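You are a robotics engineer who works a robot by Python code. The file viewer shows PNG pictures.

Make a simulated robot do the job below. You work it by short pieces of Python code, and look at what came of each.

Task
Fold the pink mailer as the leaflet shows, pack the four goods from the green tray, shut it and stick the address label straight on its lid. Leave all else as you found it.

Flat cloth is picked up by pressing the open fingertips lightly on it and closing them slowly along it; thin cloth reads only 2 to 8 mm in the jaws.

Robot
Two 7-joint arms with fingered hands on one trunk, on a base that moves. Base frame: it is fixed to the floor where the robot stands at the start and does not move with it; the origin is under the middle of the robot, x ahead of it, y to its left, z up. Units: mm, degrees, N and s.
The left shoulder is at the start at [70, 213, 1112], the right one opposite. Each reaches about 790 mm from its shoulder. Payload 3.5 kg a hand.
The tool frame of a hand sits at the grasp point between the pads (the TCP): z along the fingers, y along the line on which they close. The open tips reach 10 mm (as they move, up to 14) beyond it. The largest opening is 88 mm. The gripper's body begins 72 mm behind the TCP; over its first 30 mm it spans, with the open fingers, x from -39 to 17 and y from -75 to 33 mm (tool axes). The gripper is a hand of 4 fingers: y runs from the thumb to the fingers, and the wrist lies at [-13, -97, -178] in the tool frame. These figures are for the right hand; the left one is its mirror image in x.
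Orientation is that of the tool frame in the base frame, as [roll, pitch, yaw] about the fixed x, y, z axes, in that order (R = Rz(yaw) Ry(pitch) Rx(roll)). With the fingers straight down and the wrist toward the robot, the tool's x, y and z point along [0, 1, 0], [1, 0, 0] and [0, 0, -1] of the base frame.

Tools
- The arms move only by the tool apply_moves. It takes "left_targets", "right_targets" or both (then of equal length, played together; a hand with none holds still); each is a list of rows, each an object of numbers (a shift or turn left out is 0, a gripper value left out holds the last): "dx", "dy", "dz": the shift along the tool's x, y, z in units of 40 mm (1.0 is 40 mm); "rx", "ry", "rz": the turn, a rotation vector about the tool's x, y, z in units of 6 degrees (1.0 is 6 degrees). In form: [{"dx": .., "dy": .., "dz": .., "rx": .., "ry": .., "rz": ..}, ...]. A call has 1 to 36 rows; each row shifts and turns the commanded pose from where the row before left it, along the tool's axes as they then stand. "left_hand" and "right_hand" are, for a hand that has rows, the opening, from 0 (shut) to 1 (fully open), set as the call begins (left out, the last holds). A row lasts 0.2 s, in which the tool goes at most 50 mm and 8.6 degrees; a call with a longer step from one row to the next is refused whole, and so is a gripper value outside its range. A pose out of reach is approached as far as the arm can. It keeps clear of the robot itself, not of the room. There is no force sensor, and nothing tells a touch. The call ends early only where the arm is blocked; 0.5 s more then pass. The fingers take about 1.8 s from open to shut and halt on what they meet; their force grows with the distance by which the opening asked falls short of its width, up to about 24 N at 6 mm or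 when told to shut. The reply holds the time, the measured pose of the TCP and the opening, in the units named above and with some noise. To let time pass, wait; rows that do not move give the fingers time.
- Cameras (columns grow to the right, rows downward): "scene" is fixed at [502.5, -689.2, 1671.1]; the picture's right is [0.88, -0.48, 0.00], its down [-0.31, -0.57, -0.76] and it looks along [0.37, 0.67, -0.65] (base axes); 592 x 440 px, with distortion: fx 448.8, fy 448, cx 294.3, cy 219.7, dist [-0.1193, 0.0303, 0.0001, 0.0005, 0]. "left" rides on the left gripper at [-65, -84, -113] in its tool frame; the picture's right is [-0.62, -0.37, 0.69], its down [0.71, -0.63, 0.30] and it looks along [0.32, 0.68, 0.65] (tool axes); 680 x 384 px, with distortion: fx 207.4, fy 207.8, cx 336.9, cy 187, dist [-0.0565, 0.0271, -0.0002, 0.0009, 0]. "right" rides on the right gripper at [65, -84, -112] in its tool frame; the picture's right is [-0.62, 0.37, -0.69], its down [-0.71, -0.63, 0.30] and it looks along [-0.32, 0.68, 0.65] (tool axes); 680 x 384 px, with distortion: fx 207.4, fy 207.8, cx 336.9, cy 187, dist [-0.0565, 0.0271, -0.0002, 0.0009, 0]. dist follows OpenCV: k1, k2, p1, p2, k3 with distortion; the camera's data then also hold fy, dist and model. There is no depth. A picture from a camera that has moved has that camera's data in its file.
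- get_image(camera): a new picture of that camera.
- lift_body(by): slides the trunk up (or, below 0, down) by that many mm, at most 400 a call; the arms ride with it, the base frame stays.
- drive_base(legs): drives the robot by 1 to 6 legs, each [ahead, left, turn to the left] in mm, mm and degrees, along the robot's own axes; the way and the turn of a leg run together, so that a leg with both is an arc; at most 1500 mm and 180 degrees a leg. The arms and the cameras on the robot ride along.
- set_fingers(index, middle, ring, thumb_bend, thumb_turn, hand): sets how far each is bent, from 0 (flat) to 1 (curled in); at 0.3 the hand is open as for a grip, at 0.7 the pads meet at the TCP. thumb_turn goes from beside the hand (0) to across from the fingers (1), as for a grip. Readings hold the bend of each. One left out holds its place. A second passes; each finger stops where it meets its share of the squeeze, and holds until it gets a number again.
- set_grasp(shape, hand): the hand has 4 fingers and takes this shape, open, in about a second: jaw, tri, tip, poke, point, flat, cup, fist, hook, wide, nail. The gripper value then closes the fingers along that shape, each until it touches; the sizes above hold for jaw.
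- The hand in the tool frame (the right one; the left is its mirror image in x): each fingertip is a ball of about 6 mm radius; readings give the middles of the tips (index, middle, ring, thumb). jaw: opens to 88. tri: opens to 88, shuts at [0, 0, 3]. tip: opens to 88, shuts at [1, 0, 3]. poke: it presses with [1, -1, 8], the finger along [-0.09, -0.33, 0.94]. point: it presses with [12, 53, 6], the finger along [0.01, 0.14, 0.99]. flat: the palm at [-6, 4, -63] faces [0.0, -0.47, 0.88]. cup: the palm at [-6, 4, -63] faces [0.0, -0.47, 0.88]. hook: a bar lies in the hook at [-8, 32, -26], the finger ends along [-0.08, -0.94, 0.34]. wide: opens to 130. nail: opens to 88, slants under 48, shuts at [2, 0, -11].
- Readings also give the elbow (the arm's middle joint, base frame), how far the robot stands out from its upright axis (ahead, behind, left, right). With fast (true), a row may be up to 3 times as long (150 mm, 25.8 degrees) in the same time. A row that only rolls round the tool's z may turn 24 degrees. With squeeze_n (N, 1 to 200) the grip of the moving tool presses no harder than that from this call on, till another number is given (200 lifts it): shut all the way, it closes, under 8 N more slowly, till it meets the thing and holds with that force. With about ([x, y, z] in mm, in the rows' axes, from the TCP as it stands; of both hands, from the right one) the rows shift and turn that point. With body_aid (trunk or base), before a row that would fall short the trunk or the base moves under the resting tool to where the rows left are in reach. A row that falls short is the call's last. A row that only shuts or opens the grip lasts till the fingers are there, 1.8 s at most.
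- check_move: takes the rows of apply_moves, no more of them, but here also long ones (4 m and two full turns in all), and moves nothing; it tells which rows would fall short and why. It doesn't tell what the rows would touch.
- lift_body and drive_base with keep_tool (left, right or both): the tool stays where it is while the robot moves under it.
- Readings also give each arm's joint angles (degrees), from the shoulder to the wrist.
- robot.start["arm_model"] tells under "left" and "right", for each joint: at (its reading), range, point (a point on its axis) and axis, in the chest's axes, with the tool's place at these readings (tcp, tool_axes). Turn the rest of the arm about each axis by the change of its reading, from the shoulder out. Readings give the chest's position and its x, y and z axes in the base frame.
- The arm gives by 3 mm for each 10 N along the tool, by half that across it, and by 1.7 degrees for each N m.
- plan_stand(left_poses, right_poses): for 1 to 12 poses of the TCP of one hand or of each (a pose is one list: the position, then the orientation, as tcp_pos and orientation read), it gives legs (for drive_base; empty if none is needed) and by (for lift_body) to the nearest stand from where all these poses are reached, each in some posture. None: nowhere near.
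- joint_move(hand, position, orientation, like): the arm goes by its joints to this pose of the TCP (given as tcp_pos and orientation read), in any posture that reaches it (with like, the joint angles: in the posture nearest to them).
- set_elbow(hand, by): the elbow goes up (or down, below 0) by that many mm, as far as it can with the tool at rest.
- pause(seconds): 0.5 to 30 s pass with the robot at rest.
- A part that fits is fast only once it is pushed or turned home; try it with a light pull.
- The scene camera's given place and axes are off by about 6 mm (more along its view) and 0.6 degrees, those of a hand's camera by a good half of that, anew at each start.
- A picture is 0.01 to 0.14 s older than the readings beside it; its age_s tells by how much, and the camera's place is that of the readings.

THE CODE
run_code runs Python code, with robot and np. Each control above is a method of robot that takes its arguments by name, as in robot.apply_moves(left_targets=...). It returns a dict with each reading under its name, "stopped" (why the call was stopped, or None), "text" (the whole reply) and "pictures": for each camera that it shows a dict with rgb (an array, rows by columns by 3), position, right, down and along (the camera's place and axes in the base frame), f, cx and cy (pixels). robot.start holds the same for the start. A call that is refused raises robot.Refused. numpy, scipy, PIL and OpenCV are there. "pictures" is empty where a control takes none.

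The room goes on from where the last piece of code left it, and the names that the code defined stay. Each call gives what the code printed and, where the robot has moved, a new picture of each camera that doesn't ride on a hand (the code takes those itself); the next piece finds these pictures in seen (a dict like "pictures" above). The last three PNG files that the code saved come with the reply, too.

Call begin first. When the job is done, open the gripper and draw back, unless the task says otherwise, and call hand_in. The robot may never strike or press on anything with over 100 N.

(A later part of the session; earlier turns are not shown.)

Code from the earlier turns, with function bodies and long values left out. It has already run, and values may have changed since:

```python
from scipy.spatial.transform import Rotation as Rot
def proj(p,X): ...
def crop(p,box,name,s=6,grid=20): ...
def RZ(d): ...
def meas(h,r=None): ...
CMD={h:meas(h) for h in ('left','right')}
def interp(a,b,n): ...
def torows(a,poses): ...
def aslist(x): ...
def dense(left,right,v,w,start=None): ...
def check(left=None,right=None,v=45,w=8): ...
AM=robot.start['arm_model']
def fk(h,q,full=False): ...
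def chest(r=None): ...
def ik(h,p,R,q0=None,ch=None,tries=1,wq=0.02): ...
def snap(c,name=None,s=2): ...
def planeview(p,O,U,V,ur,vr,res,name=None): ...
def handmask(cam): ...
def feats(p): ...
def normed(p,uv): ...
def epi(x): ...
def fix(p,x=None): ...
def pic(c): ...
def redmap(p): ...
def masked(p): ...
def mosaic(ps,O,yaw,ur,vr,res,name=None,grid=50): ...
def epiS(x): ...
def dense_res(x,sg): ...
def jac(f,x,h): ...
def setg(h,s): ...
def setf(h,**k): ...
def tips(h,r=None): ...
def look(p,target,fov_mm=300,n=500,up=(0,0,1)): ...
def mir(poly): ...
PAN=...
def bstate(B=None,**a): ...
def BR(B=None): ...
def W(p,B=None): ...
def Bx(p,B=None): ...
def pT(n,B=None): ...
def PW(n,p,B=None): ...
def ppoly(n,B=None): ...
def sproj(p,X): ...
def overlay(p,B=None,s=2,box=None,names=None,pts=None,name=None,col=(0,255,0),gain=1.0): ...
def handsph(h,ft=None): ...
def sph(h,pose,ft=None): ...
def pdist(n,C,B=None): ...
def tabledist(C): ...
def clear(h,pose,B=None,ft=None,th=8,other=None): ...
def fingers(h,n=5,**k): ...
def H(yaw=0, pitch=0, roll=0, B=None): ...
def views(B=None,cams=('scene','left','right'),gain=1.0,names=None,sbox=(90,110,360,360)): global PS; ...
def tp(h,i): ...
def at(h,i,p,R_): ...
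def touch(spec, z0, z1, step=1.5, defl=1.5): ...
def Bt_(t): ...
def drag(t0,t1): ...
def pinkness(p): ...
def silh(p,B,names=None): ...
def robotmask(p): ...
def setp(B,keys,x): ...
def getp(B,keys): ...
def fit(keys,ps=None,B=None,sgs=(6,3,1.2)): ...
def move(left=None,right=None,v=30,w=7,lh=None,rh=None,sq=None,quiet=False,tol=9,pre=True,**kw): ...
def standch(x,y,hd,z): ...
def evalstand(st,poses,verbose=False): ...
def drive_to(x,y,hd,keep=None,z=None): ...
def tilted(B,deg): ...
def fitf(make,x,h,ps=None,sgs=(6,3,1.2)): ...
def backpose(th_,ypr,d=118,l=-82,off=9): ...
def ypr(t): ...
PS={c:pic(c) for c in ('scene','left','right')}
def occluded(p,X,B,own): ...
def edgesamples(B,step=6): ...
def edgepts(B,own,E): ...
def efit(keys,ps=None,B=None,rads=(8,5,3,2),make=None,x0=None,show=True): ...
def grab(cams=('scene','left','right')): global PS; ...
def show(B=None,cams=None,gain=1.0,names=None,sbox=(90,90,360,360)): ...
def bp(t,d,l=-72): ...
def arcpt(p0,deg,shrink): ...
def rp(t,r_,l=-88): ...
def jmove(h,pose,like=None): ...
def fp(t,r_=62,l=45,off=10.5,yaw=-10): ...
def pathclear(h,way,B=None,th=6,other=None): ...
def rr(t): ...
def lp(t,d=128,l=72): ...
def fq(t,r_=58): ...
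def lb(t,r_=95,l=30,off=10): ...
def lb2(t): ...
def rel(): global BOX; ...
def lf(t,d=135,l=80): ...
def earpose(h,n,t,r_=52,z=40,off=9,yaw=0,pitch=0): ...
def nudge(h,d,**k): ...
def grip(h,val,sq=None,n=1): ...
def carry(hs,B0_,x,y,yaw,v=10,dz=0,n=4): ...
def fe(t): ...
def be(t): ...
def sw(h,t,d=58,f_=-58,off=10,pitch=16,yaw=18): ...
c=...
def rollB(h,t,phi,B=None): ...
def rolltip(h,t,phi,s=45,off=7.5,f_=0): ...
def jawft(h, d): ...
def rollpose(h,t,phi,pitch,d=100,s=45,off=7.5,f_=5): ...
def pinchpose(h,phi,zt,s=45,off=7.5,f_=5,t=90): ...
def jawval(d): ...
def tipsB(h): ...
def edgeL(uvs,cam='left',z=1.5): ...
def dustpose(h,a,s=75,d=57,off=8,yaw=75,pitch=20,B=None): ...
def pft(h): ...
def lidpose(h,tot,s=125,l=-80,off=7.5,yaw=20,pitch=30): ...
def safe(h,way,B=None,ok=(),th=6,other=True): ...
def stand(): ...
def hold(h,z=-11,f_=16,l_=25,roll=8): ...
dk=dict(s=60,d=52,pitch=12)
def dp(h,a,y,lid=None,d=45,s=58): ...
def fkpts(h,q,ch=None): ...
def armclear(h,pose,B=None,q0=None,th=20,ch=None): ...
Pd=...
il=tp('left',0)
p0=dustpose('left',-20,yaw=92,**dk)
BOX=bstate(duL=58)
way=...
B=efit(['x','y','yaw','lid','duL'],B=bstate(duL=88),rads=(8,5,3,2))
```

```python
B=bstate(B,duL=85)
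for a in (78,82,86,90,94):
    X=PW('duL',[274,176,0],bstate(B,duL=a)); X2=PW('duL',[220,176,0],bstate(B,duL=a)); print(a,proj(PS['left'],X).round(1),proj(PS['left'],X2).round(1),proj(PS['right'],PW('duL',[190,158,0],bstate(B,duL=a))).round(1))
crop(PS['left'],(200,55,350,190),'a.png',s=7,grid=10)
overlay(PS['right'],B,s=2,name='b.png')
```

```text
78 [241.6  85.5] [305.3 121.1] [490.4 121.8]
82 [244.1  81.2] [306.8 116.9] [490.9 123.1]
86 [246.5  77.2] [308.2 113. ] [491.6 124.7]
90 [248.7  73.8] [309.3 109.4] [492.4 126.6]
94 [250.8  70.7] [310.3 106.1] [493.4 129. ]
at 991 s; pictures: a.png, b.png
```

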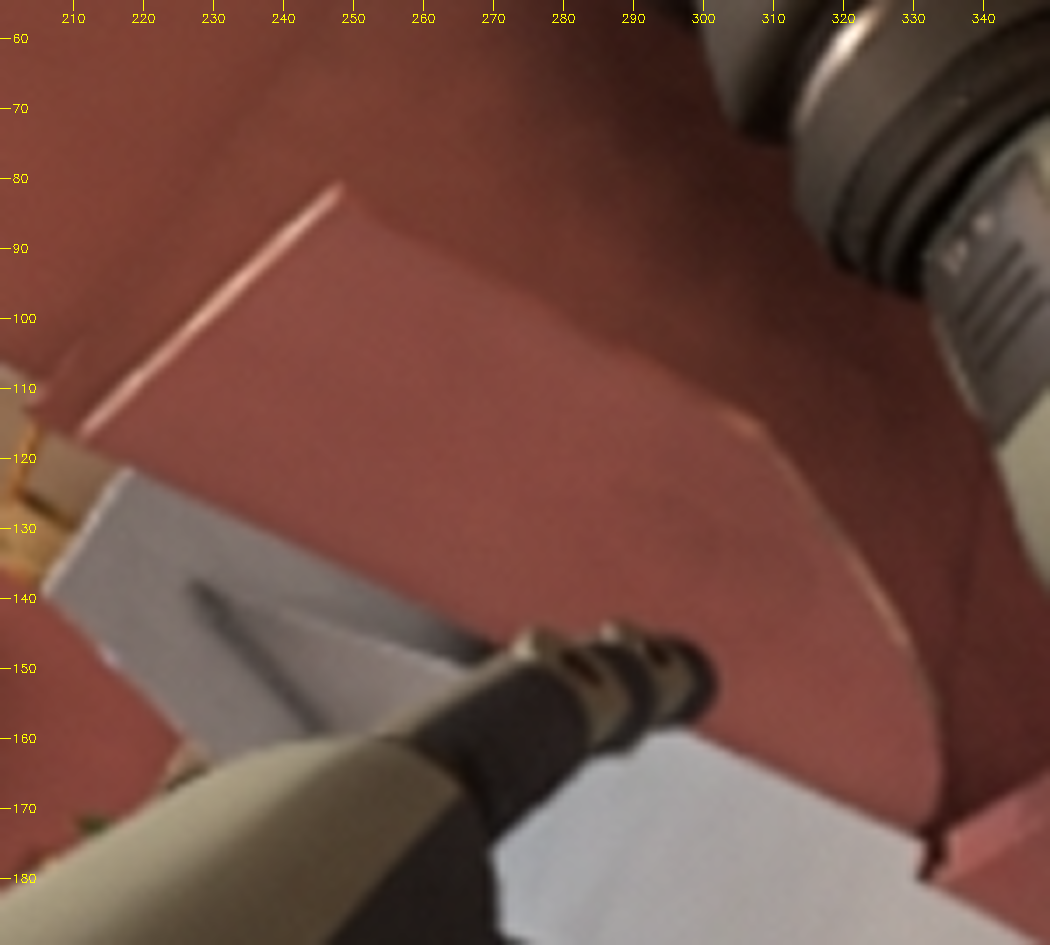

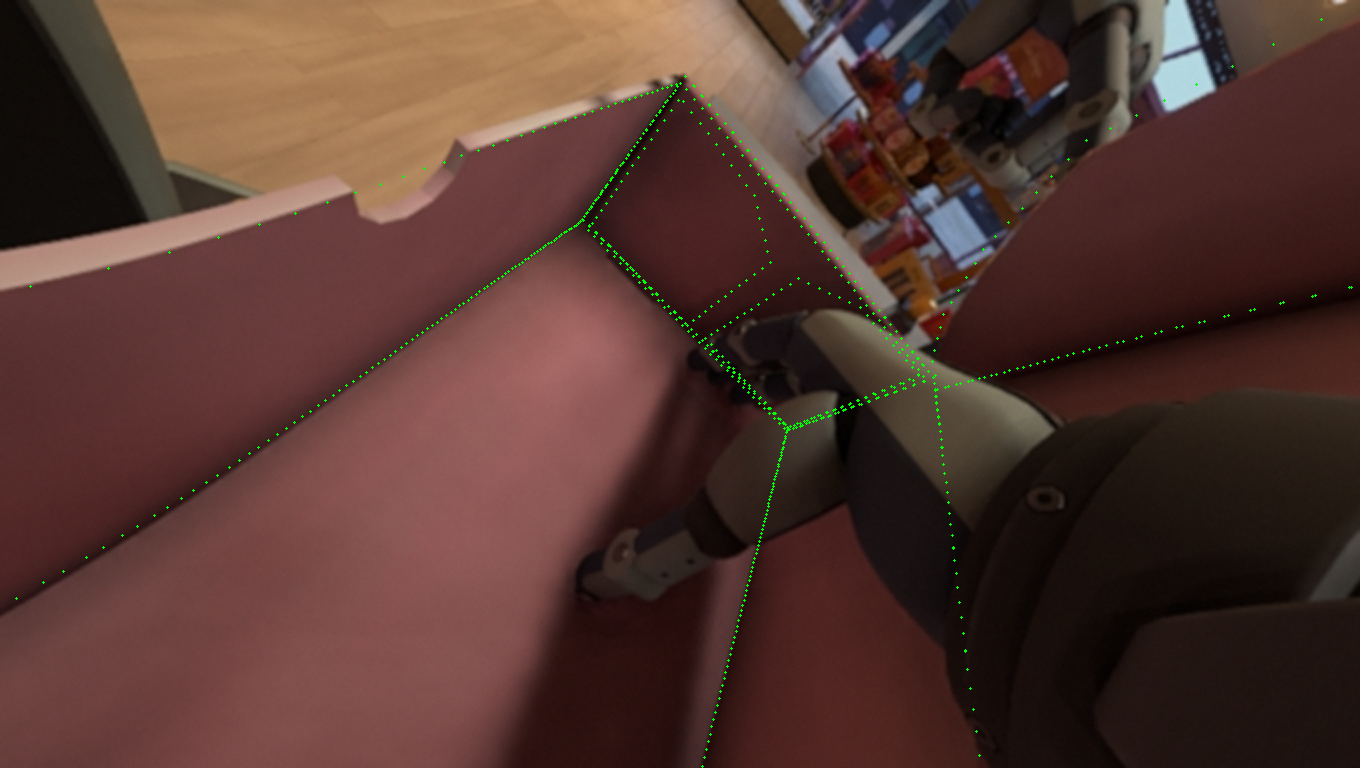

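```python
BOX=bstate(B,duL=86)
def campose(h,pos,R_):
    return (np.array(pos,float)-R_@np.array([65 if h=='right' else -65,-84,-112.5]),R_)
p=campose('left',W([-95,108,185]),H(-22,8))
way=[(CMD['left'][0]+[-30,25,10],CMD['left'][1]),p]
print(Bx(p[0])); safe('left',way); move(left=way,v=25)
grab(); B=efit(['duL'],ps=[PS['left']],B=efit(['x','y','yaw','lid'],B=BOX,rads=(4,3,2)),rads=(4,3,2))
def pv(cam,f_,name,lr=(-140,140),zr=(60,310),res=.25):
    return planeview(PS[cam],W([f_,0,0]),RZ(BOX['yaw'])@[0,-1,0],np.array([0,0,1.]),lr,zr,res,name)
overlay(PS['left'],B,s=2,name='a.png')
for a in (82,86,90,94): print(a,[proj(PS['left'],PW('duL',q,bstate(B,duL=a))).round(1) for q in ([274,176,0],[220,176,0],[297,108,0],[157,108,0])])
c=proj(PS['left'],PW('duL',[240,150,0],B)); crop(PS['left'],(int(c[0])-90,int(c[1])-80,int(c[0])+90,int(c[1])+90),'b.png',s=6,grid=10)
```

```text
[ 21.  131.2  85.3]
Traceback (most recent call last):
  File "code136", line 7, in <module>
    print(Bx(p[0])); safe('left',way); move(left=way,v=25)
                     ~~~~^^^^^^^^^^^^
  File "code119", line 7, in safe
    if bad: raise RuntimeError('not clear '+str(bad))
            ^^^^^^^^^^^^^^^^^^^^^^^^^^^^^^^^^^^^^^^^^
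RuntimeError: not clear {'duL': ('index1', -9.0, 0.9375), 'lid': ('index', -5.5, 0.9375)}
at 991 s; pictures: none, as the robot has not moved
```

```python
way=[(W([-30,240,140]),H(-60,10))]; safe('left',way,ok=('duL',)); move(left=way,v=25)
way=[hold('right',20,f_=6,l_=45),hold('right',28,f_=-12,l_=38,roll=4),hold('right',105,f_=-25,l_=25,roll=0),(W([-60,-60,140]),H(55,0))]
print(safe('right',way,ok=('siL','base','lid','table','beL'))); move(right=way,v=16,tol=13)
drive_to(20,210,0,keep='both',z=1210)
pl=campose('left',W([-205,108,190]),H(-25,10)); pr=campose('right',W([-205,-108,190]),H(25,10))
print(Bx(pl[0]),Bx(pr[0]))
safe('left',[pl],other=False); safe('right',[pr],other=False)
move(left=pl,right=pr,v=25)
grab(); B=efit(['x','y','yaw','lid','duL','duR'],B=BOX,rads=(5,3,2)); show(B)
```

```text
left [ 623.   421.8 1002.4] err [-1.7  2.4  0.9] [ 0.  -0.1  0. ] gap 68.7
{'base': ('ring', -2.6, 0.0), 'siL': ('middle', 4.2, 0.08333333333333333), 'table': ('ring', -0.8, 0.0)}
right [ 572.6  122.9 1001.8] err [-2.2  0.9  0.3] [ 0.3 -0.1 -0.3] gap 95.4
 [17.9, 209.5, -0.1] [25.3, 210.8, 1210.2] [('left', array([0.1, 2.7, 0. ])), ('right', array([-2.4,  2.1, -0.4]))]
[-84.9 123.7  93.8] [ -84.9 -123.7   93.8]
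left [561.  306.5 956.9] err [-1.2 -0.5  1.6] [0.  0.2 0.1] gap 68.7
right [546.9  58.9 954.6] err [ 1.1 -1.2 -0.7] [0.1 0.1 0. ] gap 95.4
x=637.2(0.4) y=179.1(0.4) yaw=-3.7(0.2) lid=-5.9(0.3) duL=90.2(1.5) duR=90.6(0.8) n 869 med 0.48
at 1005 s; pictures: scene, a.png, b.png, c.png
```

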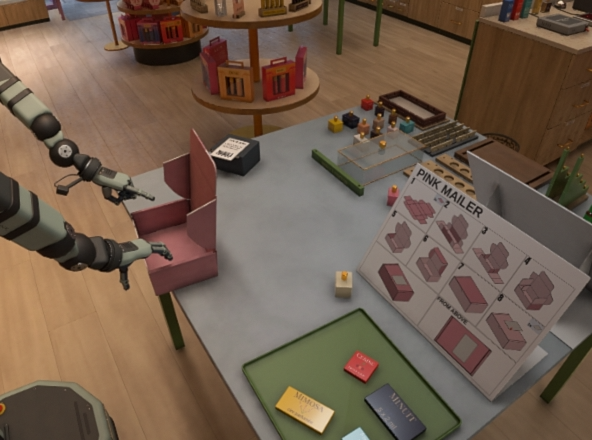

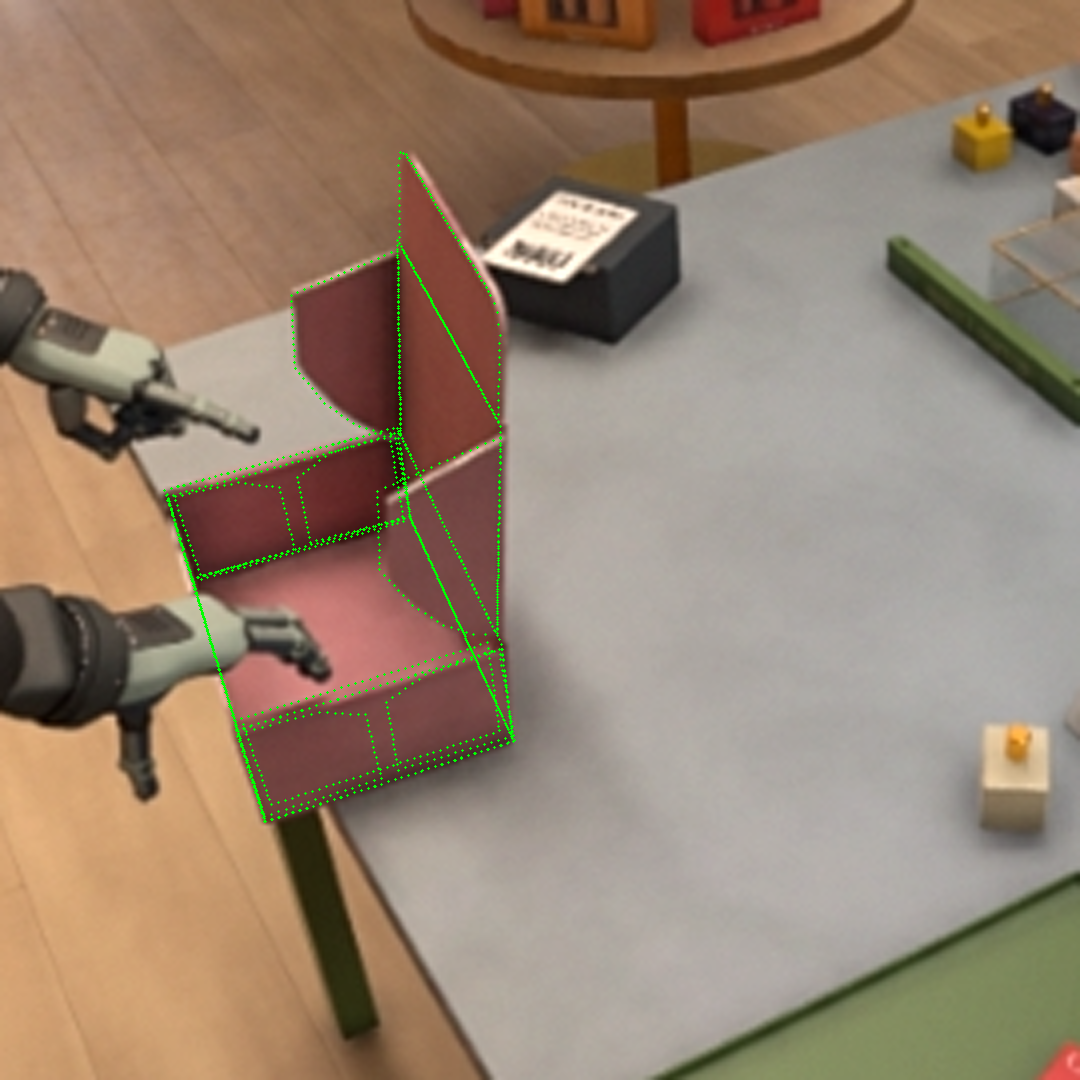

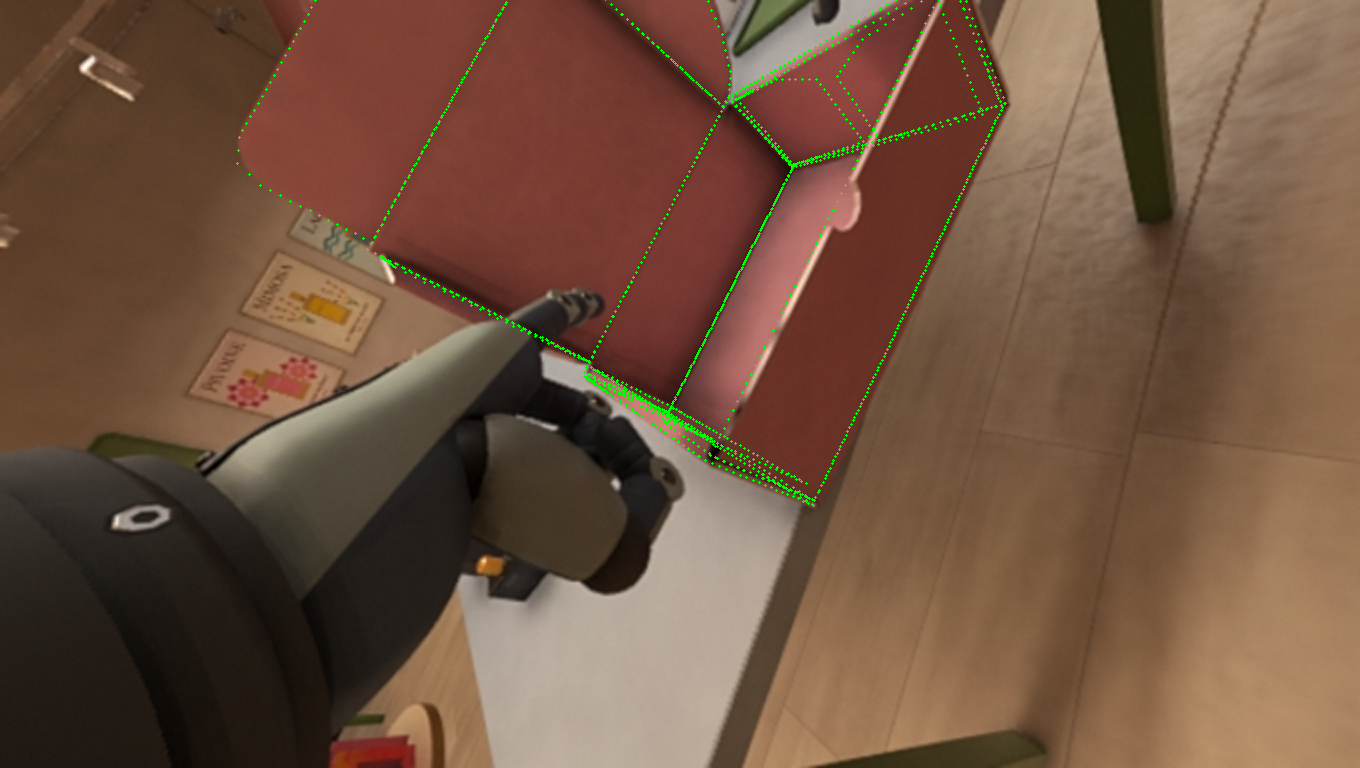

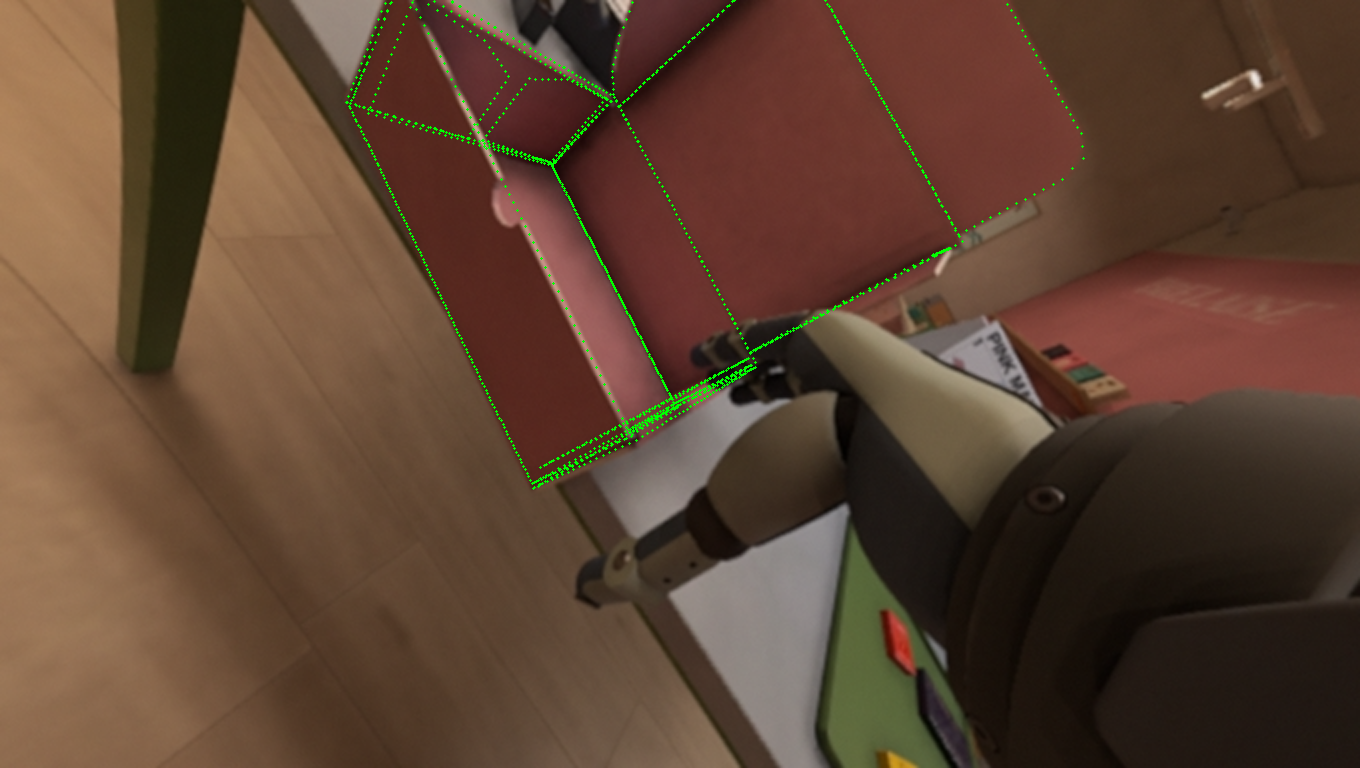

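```python
for cam,n,sg in (('left','duL',1),('right','duR',-1)):
    for a in (78,82,86,90): print(cam,a,[proj(PS[cam],PW(n,q,bstate(B,**{n:a}))).round(1) for q in ([274,sg*176,0],[297,sg*108,0])])
crop(PS['left'],(170,105,310,200),'a.png',s=9,grid=10); crop(PS['right'],(365,105,505,200),'b.png',s=9,grid=10)
```

```text
left 78 [array([190. , 146.8]), array([189.9, 127.7])]
left 82 [array([192.2, 142.3]), array([189.9, 127.7])]
left 86 [array([194.5, 137.7]), array([189.9, 127.7])]
left 90 [array([196.9, 133.2]), array([189.9, 127.7])]
right 78 [array([472.8, 140.7]), array([474.7, 123.6])]
right 82 [array([470.7, 136.4]), array([474.7, 123.6])]
right 86 [array([468.4, 132.1]), array([474.7, 123.6])]
right 90 [array([466.1, 127.8]), array([474.7, 123.6])]
at 1005 s; pictures: a.png, b.png
```

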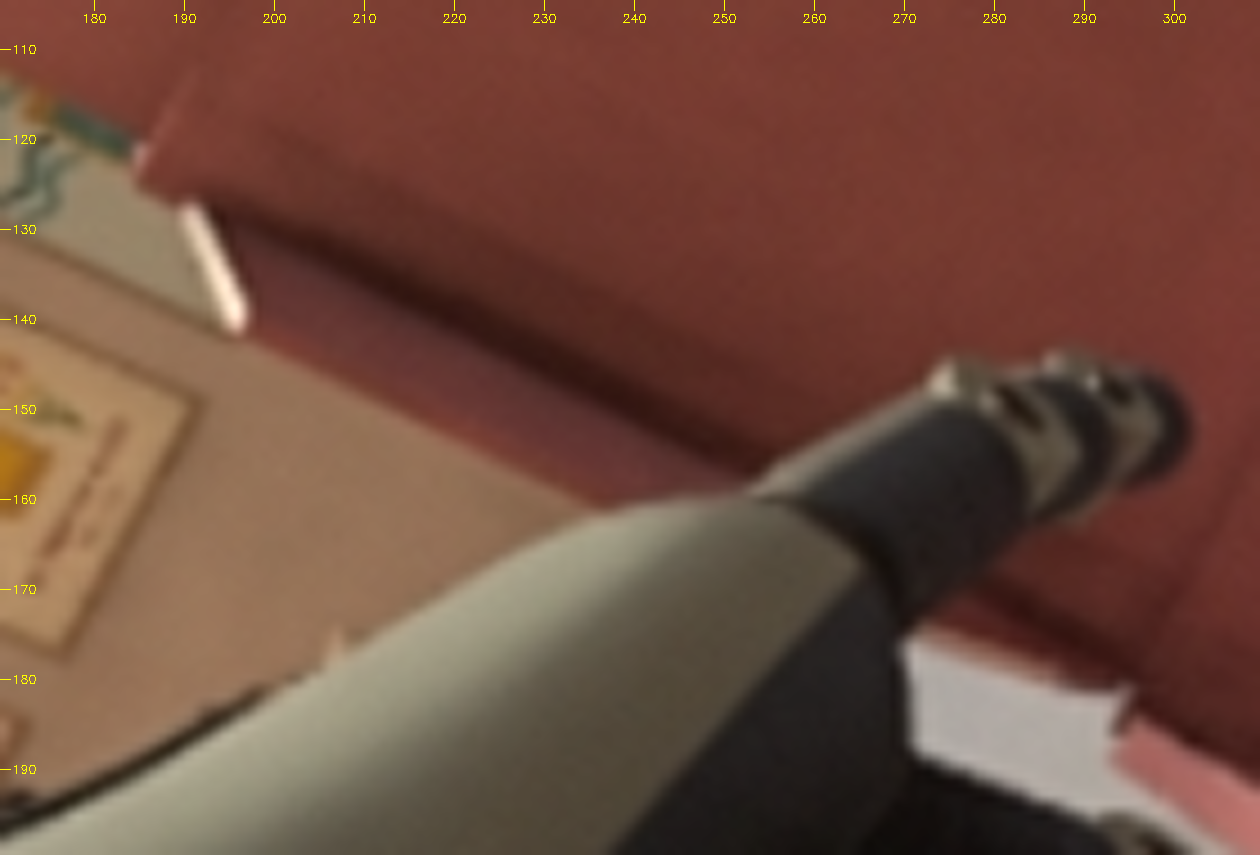

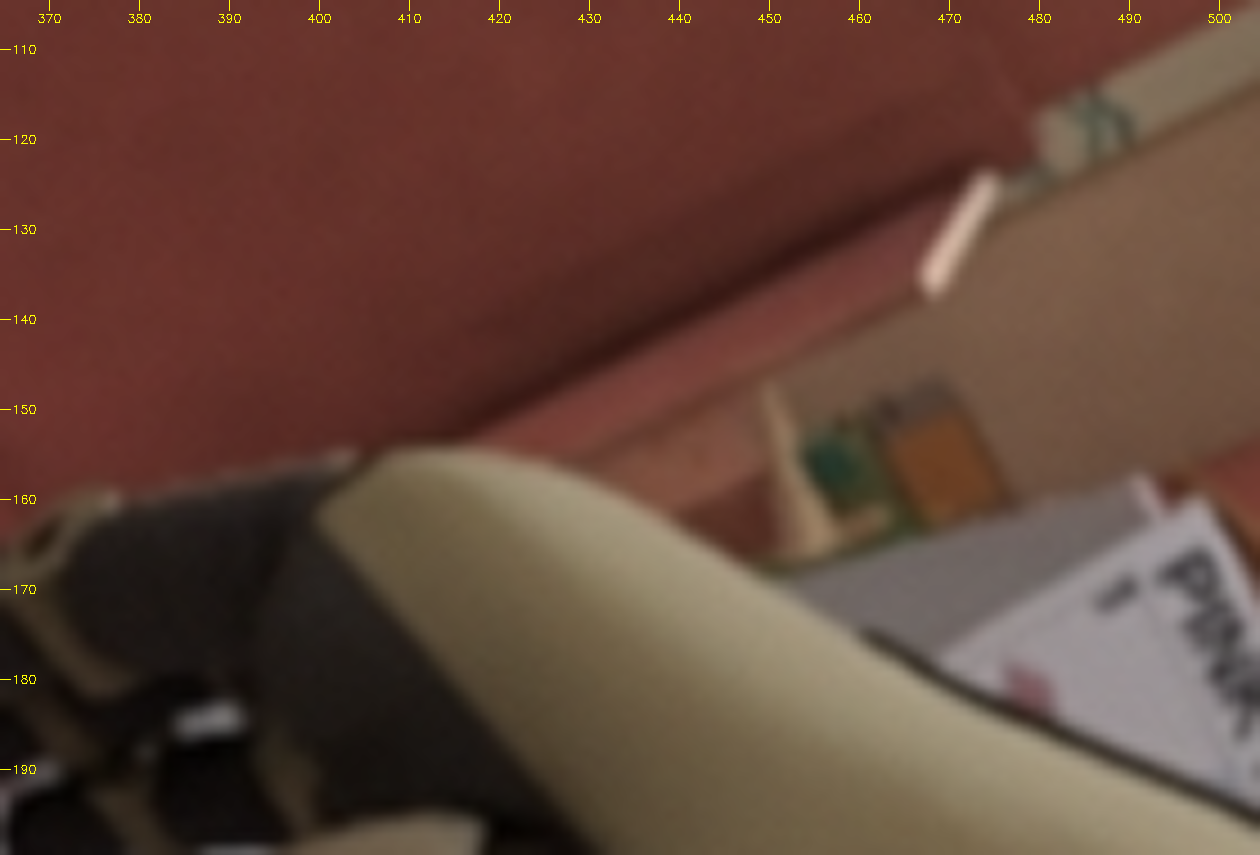

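```python
BOX=bstate(B,duL=84.7,duR=83.3)
for n,sg in (('duL',1),('duR',-1)):
    PAN[n]=('lid',(0,108*sg),(sg,0),[(157,108*sg),(160,122*sg),(171,140*sg),(190,158*sg),(220,175*sg),(272,175*sg),(297,108*sg)])
move(left=(W([-185,125,75]),H(-20,5)),right=(W([-185,-125,95]),H(20,5)),v=20)
setg('right','poke'); fingers('right',index=0.0); ir=tp('right',0); il=tp('left',0); print(ir,il)
def pushposes(B,gap):
    return dict(left=at('left',il,W([-78.5-6-gap,85,32],B),H(-18,5,B=B)),right=at('right',ir,W([-78.5-6-gap,-85,32],B),H(18,5,B=B)))
Bn=bstate(); Bn['O']=np.array([700,176,861.5]); Bn['yaw']=0
P0=pushposes(BOX,12); P1=pushposes(Bn,0)
print(evalstand(stand(),list(P0.items())+list(P1.items()),verbose=True))
print(pathclear('left',[P0['left']],other=(P0['right'],None)),pathclear('right',[P0['right']],other=(P0['left'],None)))
print(clear('left',P1['left'],Bn),clear('right',P1['right'],Bn))
```

```text
left [459.5 316.1 937.5] err [-1.3  0.2  1. ] [-0.  -0.  -0.1] gap 68.7
right [445.2  64.6 957.1] err [ 0.7 -1.9  0.6] [-0.2 -0.3 -0.2] gap 95.4
right [0.0, 0.93, 0.95, 1.0, 0.97] [[9.2, 80.8, -20.6], [-8.0, -2.8, -40.1], [-21.1, -5.6, -46.3], [6.9, -0.5, -32.1]]
[  9.2  80.8 -20.6] [-10.   80.7 -21. ]
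left [106.8  26.2  34.4 120.   14.4  42.6 -41. ] 0.0 24
right [117.4   6.4  10.7 125.1  -0.8  47.3 -20. ] 0.0 19
left [104.6  20.7  38.8 105.1  19.9  33.3 -35.2] 0.0 39
right [115.7   8.3   7.3 107.5  -7.9  29.8 -27.5] 0.0 31
18.912172143436948
{} {}
{'front': ('index', -0.1)} {'front': ('index', -0.1)}
at 1013 s; pictures: scene
```

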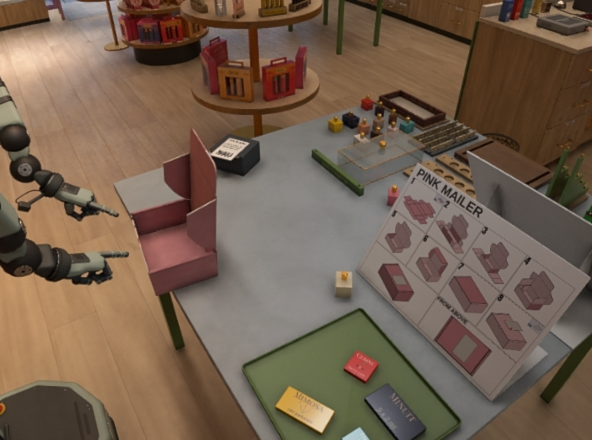

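```python
move(**P0,v=20)
move(**P1,v=7)
move(**pushposes(Bn,35),v=15)
move(left=(W([-170,125,110],Bn),H(-25,8,B=Bn)),right=(W([-170,-125,110],Bn),H(25,8,B=Bn)),v=25)
grab(); BOX=efit(['x','y','yaw','lid'],B=Bn,rads=(8,5,3,2)); show(BOX)
```

```text
left [475.5 307.7 867.2] err [-1.7 -0.9  1.7] [ 0.3  0.2 -0.2] gap 68.9
right [461.   72.1 864.1] err [-0.4 -0.2 -1.8] [ 0.1 -0.1 -0.1] gap 68.4
left [541.7 293.7 867.9] err [-2.2 -1.1  2.4] [ 0.1  0.4 -0.3] gap 68.8
right [543.7  56.7 865.6] err [ 0.2 -1.2 -0.3] [ 0.3  0.2 -0.2] gap 68.0
left [506.4 294.9 868.9] err [-2.5  0.1  3.4] [ 0.   0.4 -0.3] gap 68.7
right [508.6  55.4 866.5] err [ 0.1 -2.5  0.6] [ 0.3  0.1 -0.2] gap 68.0
left [530.1 299.8 972.3] err [ 0.1 -1.2  0.8] [-0.1  0.4 -0. ] gap 68.7
right [529.2  49.6 971.1] err [-0.8 -1.4 -0.4] [ 0.  -0.1 -0.2] gap 67.9
x=702.4(0.4) y=174.3(0.5) yaw=-0.0(0.2) lid=-7.0(0.5) n 1016 med 0.52
at 1020 s; pictures: scene, a.png, b.png, c.png
```

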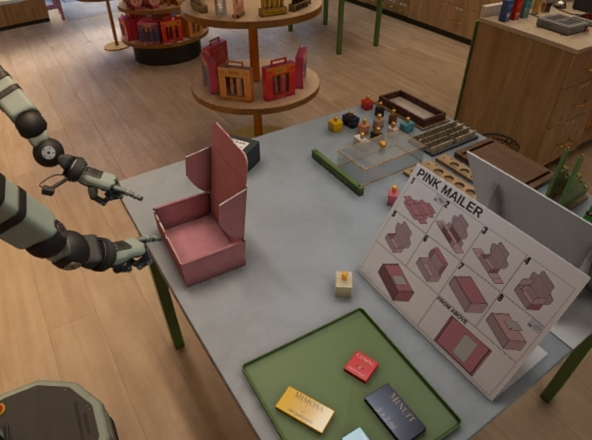

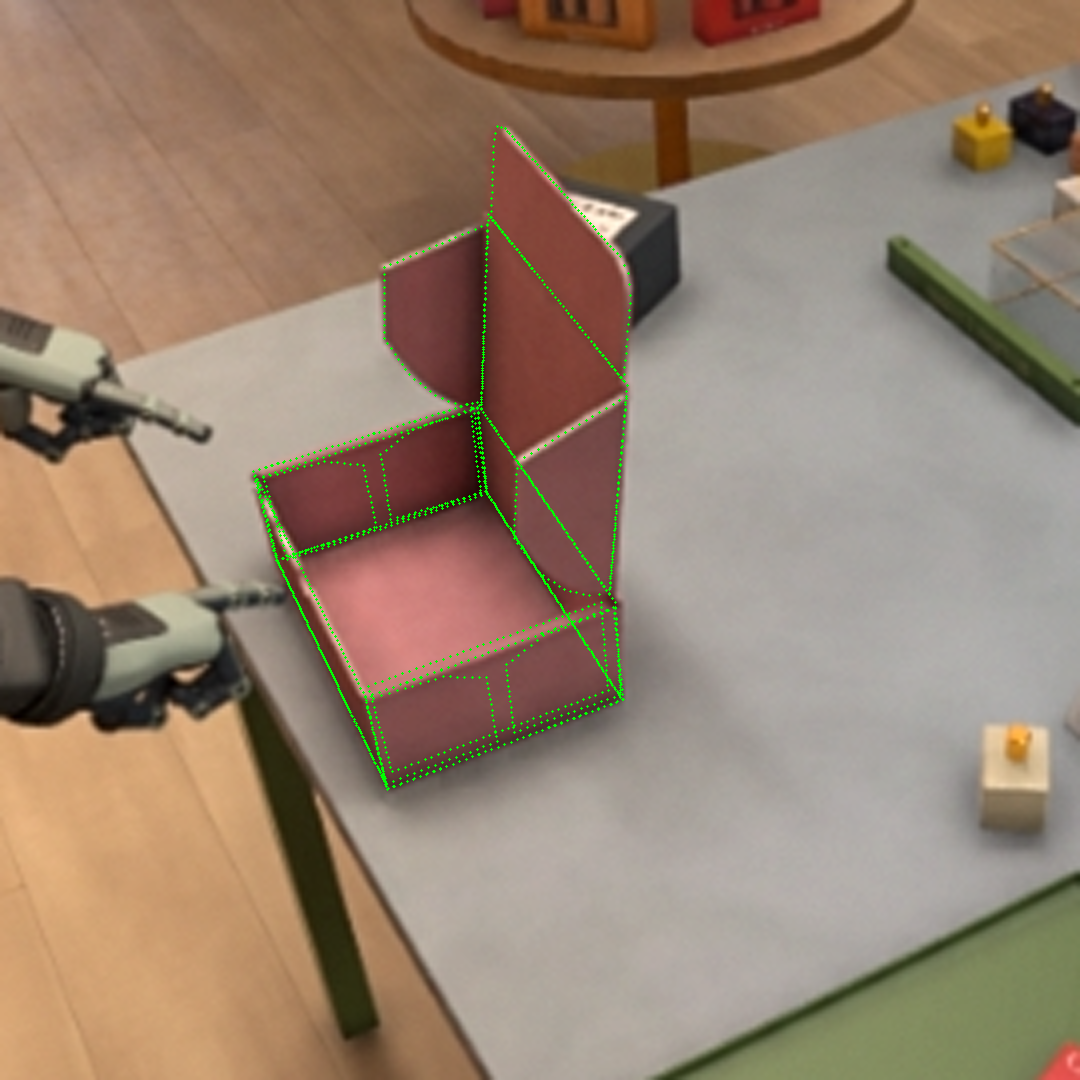

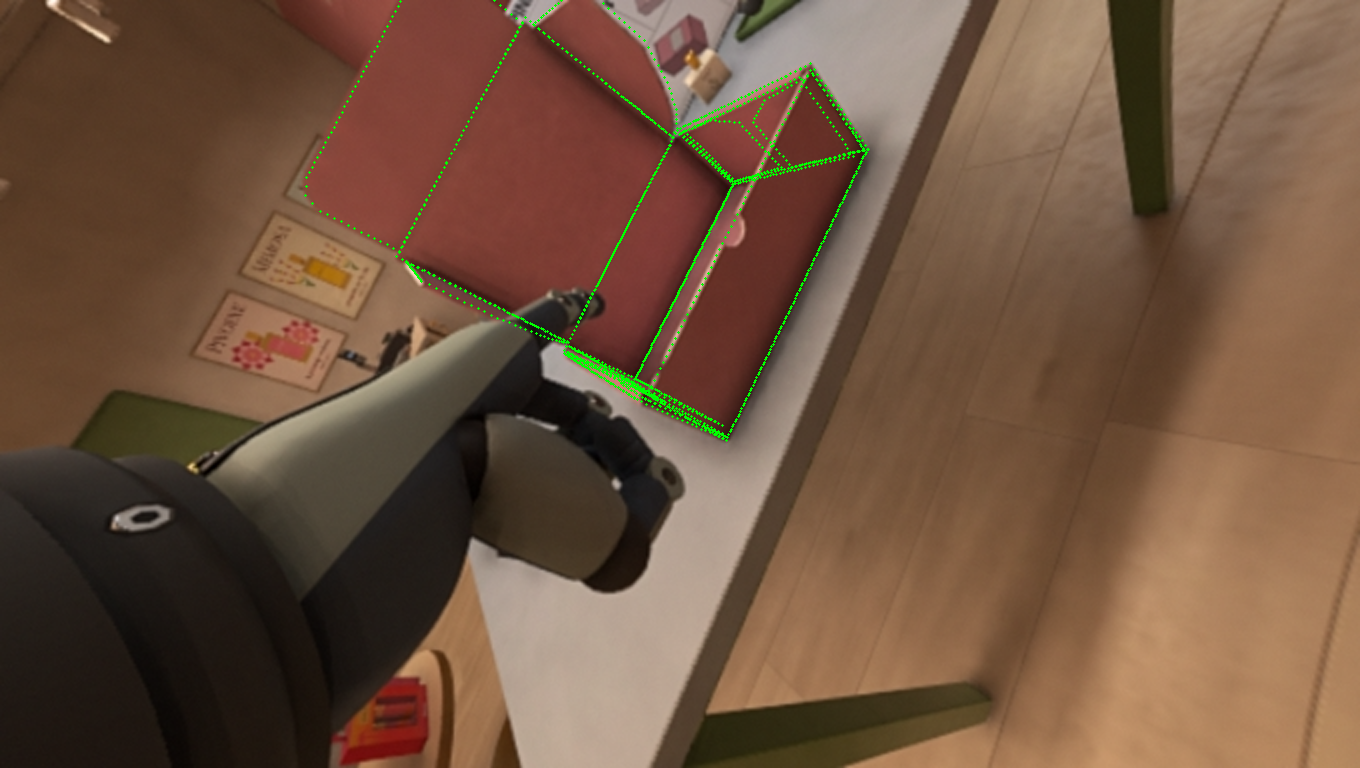

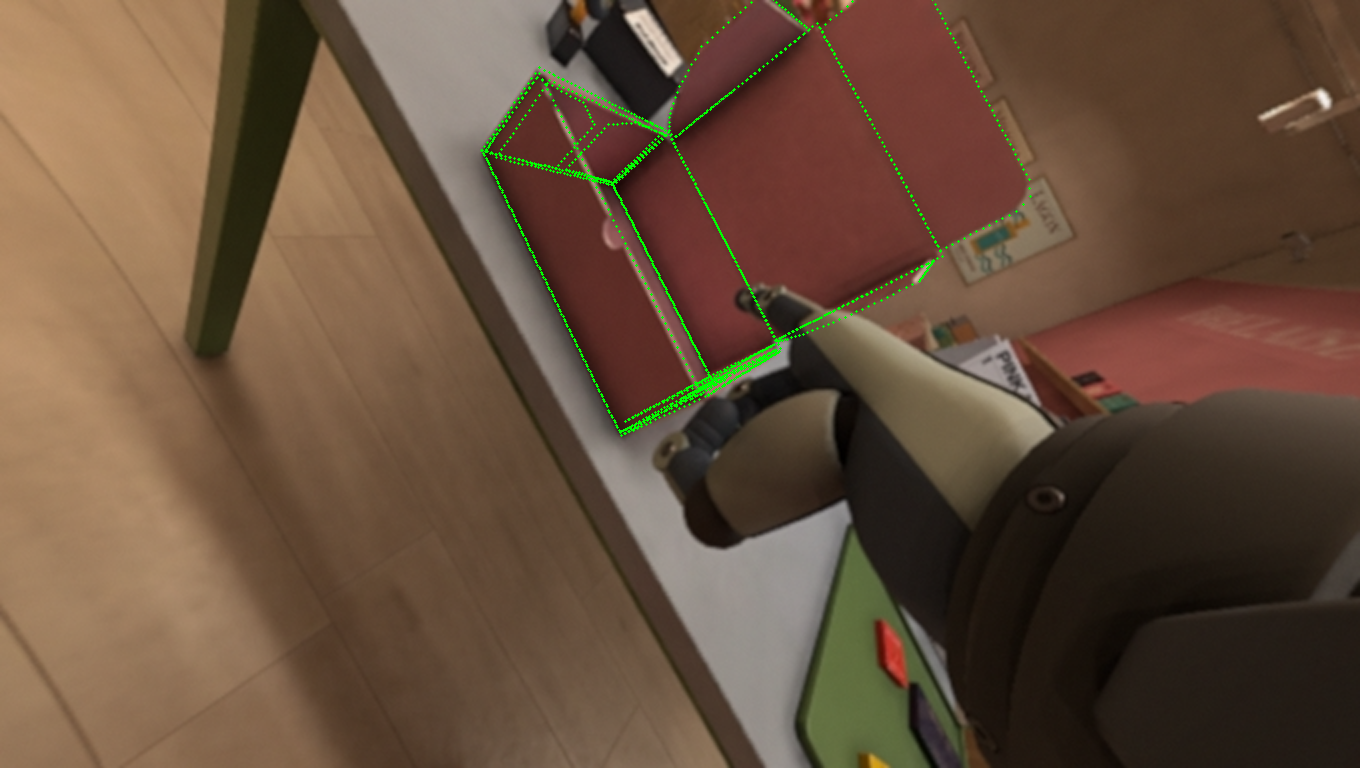

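```python
def tuckpose(a,s=52,l=-45,lead=0,lid=None,yaw=0):
    B=bstate(tuck=a) if lid is None else bstate(tuck=a,lid=lid)
    tot=B['a']['back']+B['a']['lid']+a-90
    return (PW('tuck',[304+s,l,0],B),H(0,tot+lead)@RZ(0))
LH=(W([0,35,1]),H(-50,0))
ftc=jawft('right',15); ftl=jawft('left',100)
print(clear('left',LH,ft=ftl))
Pt=[]
for a in (0,25,50,75,100):
    p=tuckpose(a); Pt.append(('right',p)); print(a,Bx(p[0]).round(),clear('right',p,bstate(tuck=a),ft=ftc,other=(LH,ftl)))
res=[]
for x in (60,120,180):
  for y in (170,260):
    for z in (1050,1150,1250):
        res.append((round(evalstand((x,y,0,z),Pt+[('left',LH)])),x,y,0,z))
print(sorted(res)[::-1][:8]); b=sorted(res)[::-1][0]; evalstand(b[1:],Pt+[('left',LH)],verbose=True)
```

```text
{'base': ('thumb', -6.6), 'table': ('middle', -6.2)}
0 [111. -45. 276.] {'tuck': ('index', -0.1)}
25 [ 89. -45. 275.] {'tuck': ('middle', -0.1)}
50 [ 69. -45. 264.] {'tuck': ('index', -0.1)}
75 [ 55. -45. 246.] {'tuck': ('ring', -0.1)}
100 [ 51. -45. 224.] {'tuck': ('middle', -0.1)}
[(3, 120, 260, 0, 1150), (1, 180, 260, 0, 1050), (1, 120, 170, 0, 1250), (-4, 120, 260, 0, 1250), (-21, 180, 260, 0, 1150), (-38, 180, 170, 0, 1250), (-39, 180, 260, 0, 1250), (-60, 180, 170, 0, 1050)]
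right [120.8  -7.1   2.1  26.1   4.4 -66.8   3.2] 0.0 6
right [147.3  -7.5   5.3  82.4   4.8 -12.    6.9] 0.0 16
right [150.4 -11.2   7.  106.2  11.9  32.9  15.2] 0.0 12
right [131.3  10.7  27.9 111.5  28.6  80.4  -1.2] 0.0 33
right [113.5   4.2  22.   98.4  24.8 112.1   2.6] 0.0 3
left [105.8   1.5  43.2  73.4  15.2  -7.9 -53.9] 0.0 25
at 1020 s; pictures: none, as the robot has not moved
```

```python
def tuckpose(a,phi=45,s=50,l=-80,lead=0,lid=None):
    B=bstate(tuck=a) if lid is None else bstate(tuck=a,lid=lid)
    tot=B['a']['back']+B['a']['lid']+a-90
    R0=H(0,tot+lead); R_=R0@Rot.from_rotvec([0,np.radians(phi),0]).as_matrix()
    return (PW('tuck',[304+s,l,0],B)-R_@[-3,0,3],R_)
print(tuckpose(10,90)[1].round(2))
for phi in (25,50,75):
    Pt=[('right',tuckpose(a,phi)) for a in (0,33,66,100)]
    res=[]
    for x in (100,170,230):
      for y in (150,260):
        for z in (1120,1240):
            res.append((round(evalstand((x,y,0,z),Pt+[('left',LH)])),x,y,0,z))
    print(phi,sorted(res)[::-1][:4])
    print([clear('right',tuckpose(a,phi),bstate(tuck=a),ft=ftc,other=(LH,ftl)) for a in (0,50,100)])
```

```text
[[-0.  1.  0.]
 [ 0. -0.  1.]
 [ 1.  0. -0.]]
25 [(3, 100, 150, 0, 1240), (1, 230, 260, 0, 1240), (1, 230, 260, 0, 1120), (1, 170, 260, 0, 1240)]
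[{'tuck': ('index', -0.1)}, {'tuck': ('ring', -0.1)}, {'tuck': ('index', -0.1)}]
50 [(14, 100, 260, 0, 1240), (10, 100, 150, 0, 1240), (1, 230, 260, 0, 1240), (1, 230, 260, 0, 1120)]
[{'tuck': ('index', -0.1)}, {'tuck': ('index', -0.1)}, {'tuck': ('ring', -0.1), 'duR': ('thumb1', -0.6)}]
75 [(10, 100, 150, 0, 1120), (6, 170, 150, 0, 1240), (4, 100, 260, 0, 1120), (3, 170, 260, 0, 1240)]
[{'tuck': ('ring', -0.1)}, {'tuck': ('index', -0.1)}, {'tuck': ('index', -0.1), 'duR': ('thumb', -8.2)}]
at 1020 s; pictures: none, as the robot has not moved
```

```python
def tk(a,phi=42,l=-58): return tuckpose(a,phi,s=52,l=l,lead=6-a*.18)
Pt=[('right',tk(a)) for a in (0,25,50,75,100)]
print([clear('right',p,bstate(tuck=a),ft=ftc,other=(LH,ftl)) for a,(h,p) in zip((0,25,50,75,100),Pt)])
res=[]
for x in (90,120,150):
  for y in (170,260):
    for z in (1170,1220,1270):
        res.append((round(evalstand((x,y,0,z),Pt+[('left',LH)])),x,y,0,z))
print(sorted(res)[::-1][:6]); b=sorted(res)[::-1][0]; evalstand(b[1:],Pt+[('left',LH)],verbose=True)
print(AM['right']['range'])
```

```text
[{'tuck': ('index', -0.7)}, {'tuck': ('index', -0.3)}, {'tuck': ('ring', -0.7)}, {'tuck': ('ring', -1.7)}, {'tuck': ('ring', -2.7)}]
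[(5, 90, 260, 0, 1170), (3, 90, 170, 0, 1170), (2, 90, 260, 0, 1220), (1, 150, 260, 0, 1270), (1, 150, 260, 0, 1220), (1, 150, 260, 0, 1170)]
right [115.9  17.7  35.2  39.2  -0.6 -47.1   5.2] 0.0 19
right [126.5  30.2  31.8  73.5  -9.  -13.2  -8.1] 0.0 43
right [124.   37.7  29.5  88.3 -26.2   8.9 -29.1] 0.0 46
right [109.9  39.2  30.2  87.7 -53.7  16.9 -54.6] 0.0 30
right [ 89.5  33.   35.5  68.5 -78.8  13.8 -69.4] 0.0 5
left [100.1  -2.4  40.3  60.4  12.4 -14.  -55.1] 0.0 21
[[-66.0, 170.0], [-23.0, 147.0], [-147.0, 147.0], [2.0, 144.0], [-84.0, 84.0], [-115.0, 115.0], [-172.0, 172.0]]
at 1020 s; pictures: none, as the robot has not moved
```

```python
setg('left','jaw'); grip('left',1.0); setg('right','jaw'); grip('right',0.5)
move(left=(W([-100,90,125]),H(-45,0)),right=(W([-100,-130,190]),H(20,10)),v=25)
drive_to(95,240,0,keep='both',z=1190)
way=[(W([-15,40,110]),H(-50,0)),(W([0,35,18]),H(-50,0))]
safe('left',way); print([armclear('left',p)[0] for p in way])
move(left=way,v=20); move(left=LH,v=8,tol=13)
def tk(a,phi=32,l=-55): return tuckpose(a,phi,s=52,l=l,lead=6-a*.2)
p0=tk(0); pu=(p0[0]-p0[1][:,2]*55,p0[1])
way=[(W([-40,-120,345]),p0[1]),(pu[0]+[-20,0,15],p0[1]),pu]
print(safe('right',way)); move(right=way,v=28)
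grab(); BOX=efit(['x','y','yaw','lid','tuck'],B=BOX); show(BOX)
print(check(right=[tk(a) for a in (0,20,40,60,80,100)]))
```

```text
left gap 80.2 [[-5.2, 49.9, 2.1], [8.9, 50.7, 3.3], [23.0, 50.6, -0.1], [0.4, -50.3, 1.2]]
right gap 43.1 [[4.9, 26.3, 2.5], [-9.2, 27.6, 2.9], [-23.5, 28.6, 0.3], [0.0, -28.3, 2.7]]
left [600.8 263.3 988.5] err [-1.6 -1.   2. ] [0.  0.3 0. ] gap 80.2
right [ 604.3   42.5 1051.6] err [ 1.9 -1.8  0.1] [0.2 0.2 0.4] gap 43.9
 [97.9, 239.7, -0.0] [100.5, 240.3, 1191.0] [('left', array([-1.9, -2.5,  2.5])), ('right', array([ 1.1, -1.4,  1.5]))]
[{}, {}]
left [703.7 211.2 877.4] err [ 1.3  1.9 -2.1] [-0.4 -0.   0.1] gap 80.2
left [705.  210.6 870.3] err [2.6 1.3 7.8] [-0.9 -1.4 -0. ] gap 78.7
{}
right [ 816.5   91.8 1189.9] err [0.3 0.7 1.2] [-0.1 -0.3 -0.2] gap 43.9
x=703.7(0.2) y=171.6(0.4) yaw=0.8(0.2) lid=-7.7(0.4) tuck=4.9(1.2) n 804 med 0.51
every row is in reach
right fingertips at the last pose, as now bent (base frame): [[760.0, 124.0, 1113.0], [767.0, 112.0, 1112.0], [772.0, 99.0, 1111.0], [748.0, 119.0, 1059.0]]
at 1045 s; pictures: scene, a.png, b.png, c.png
```

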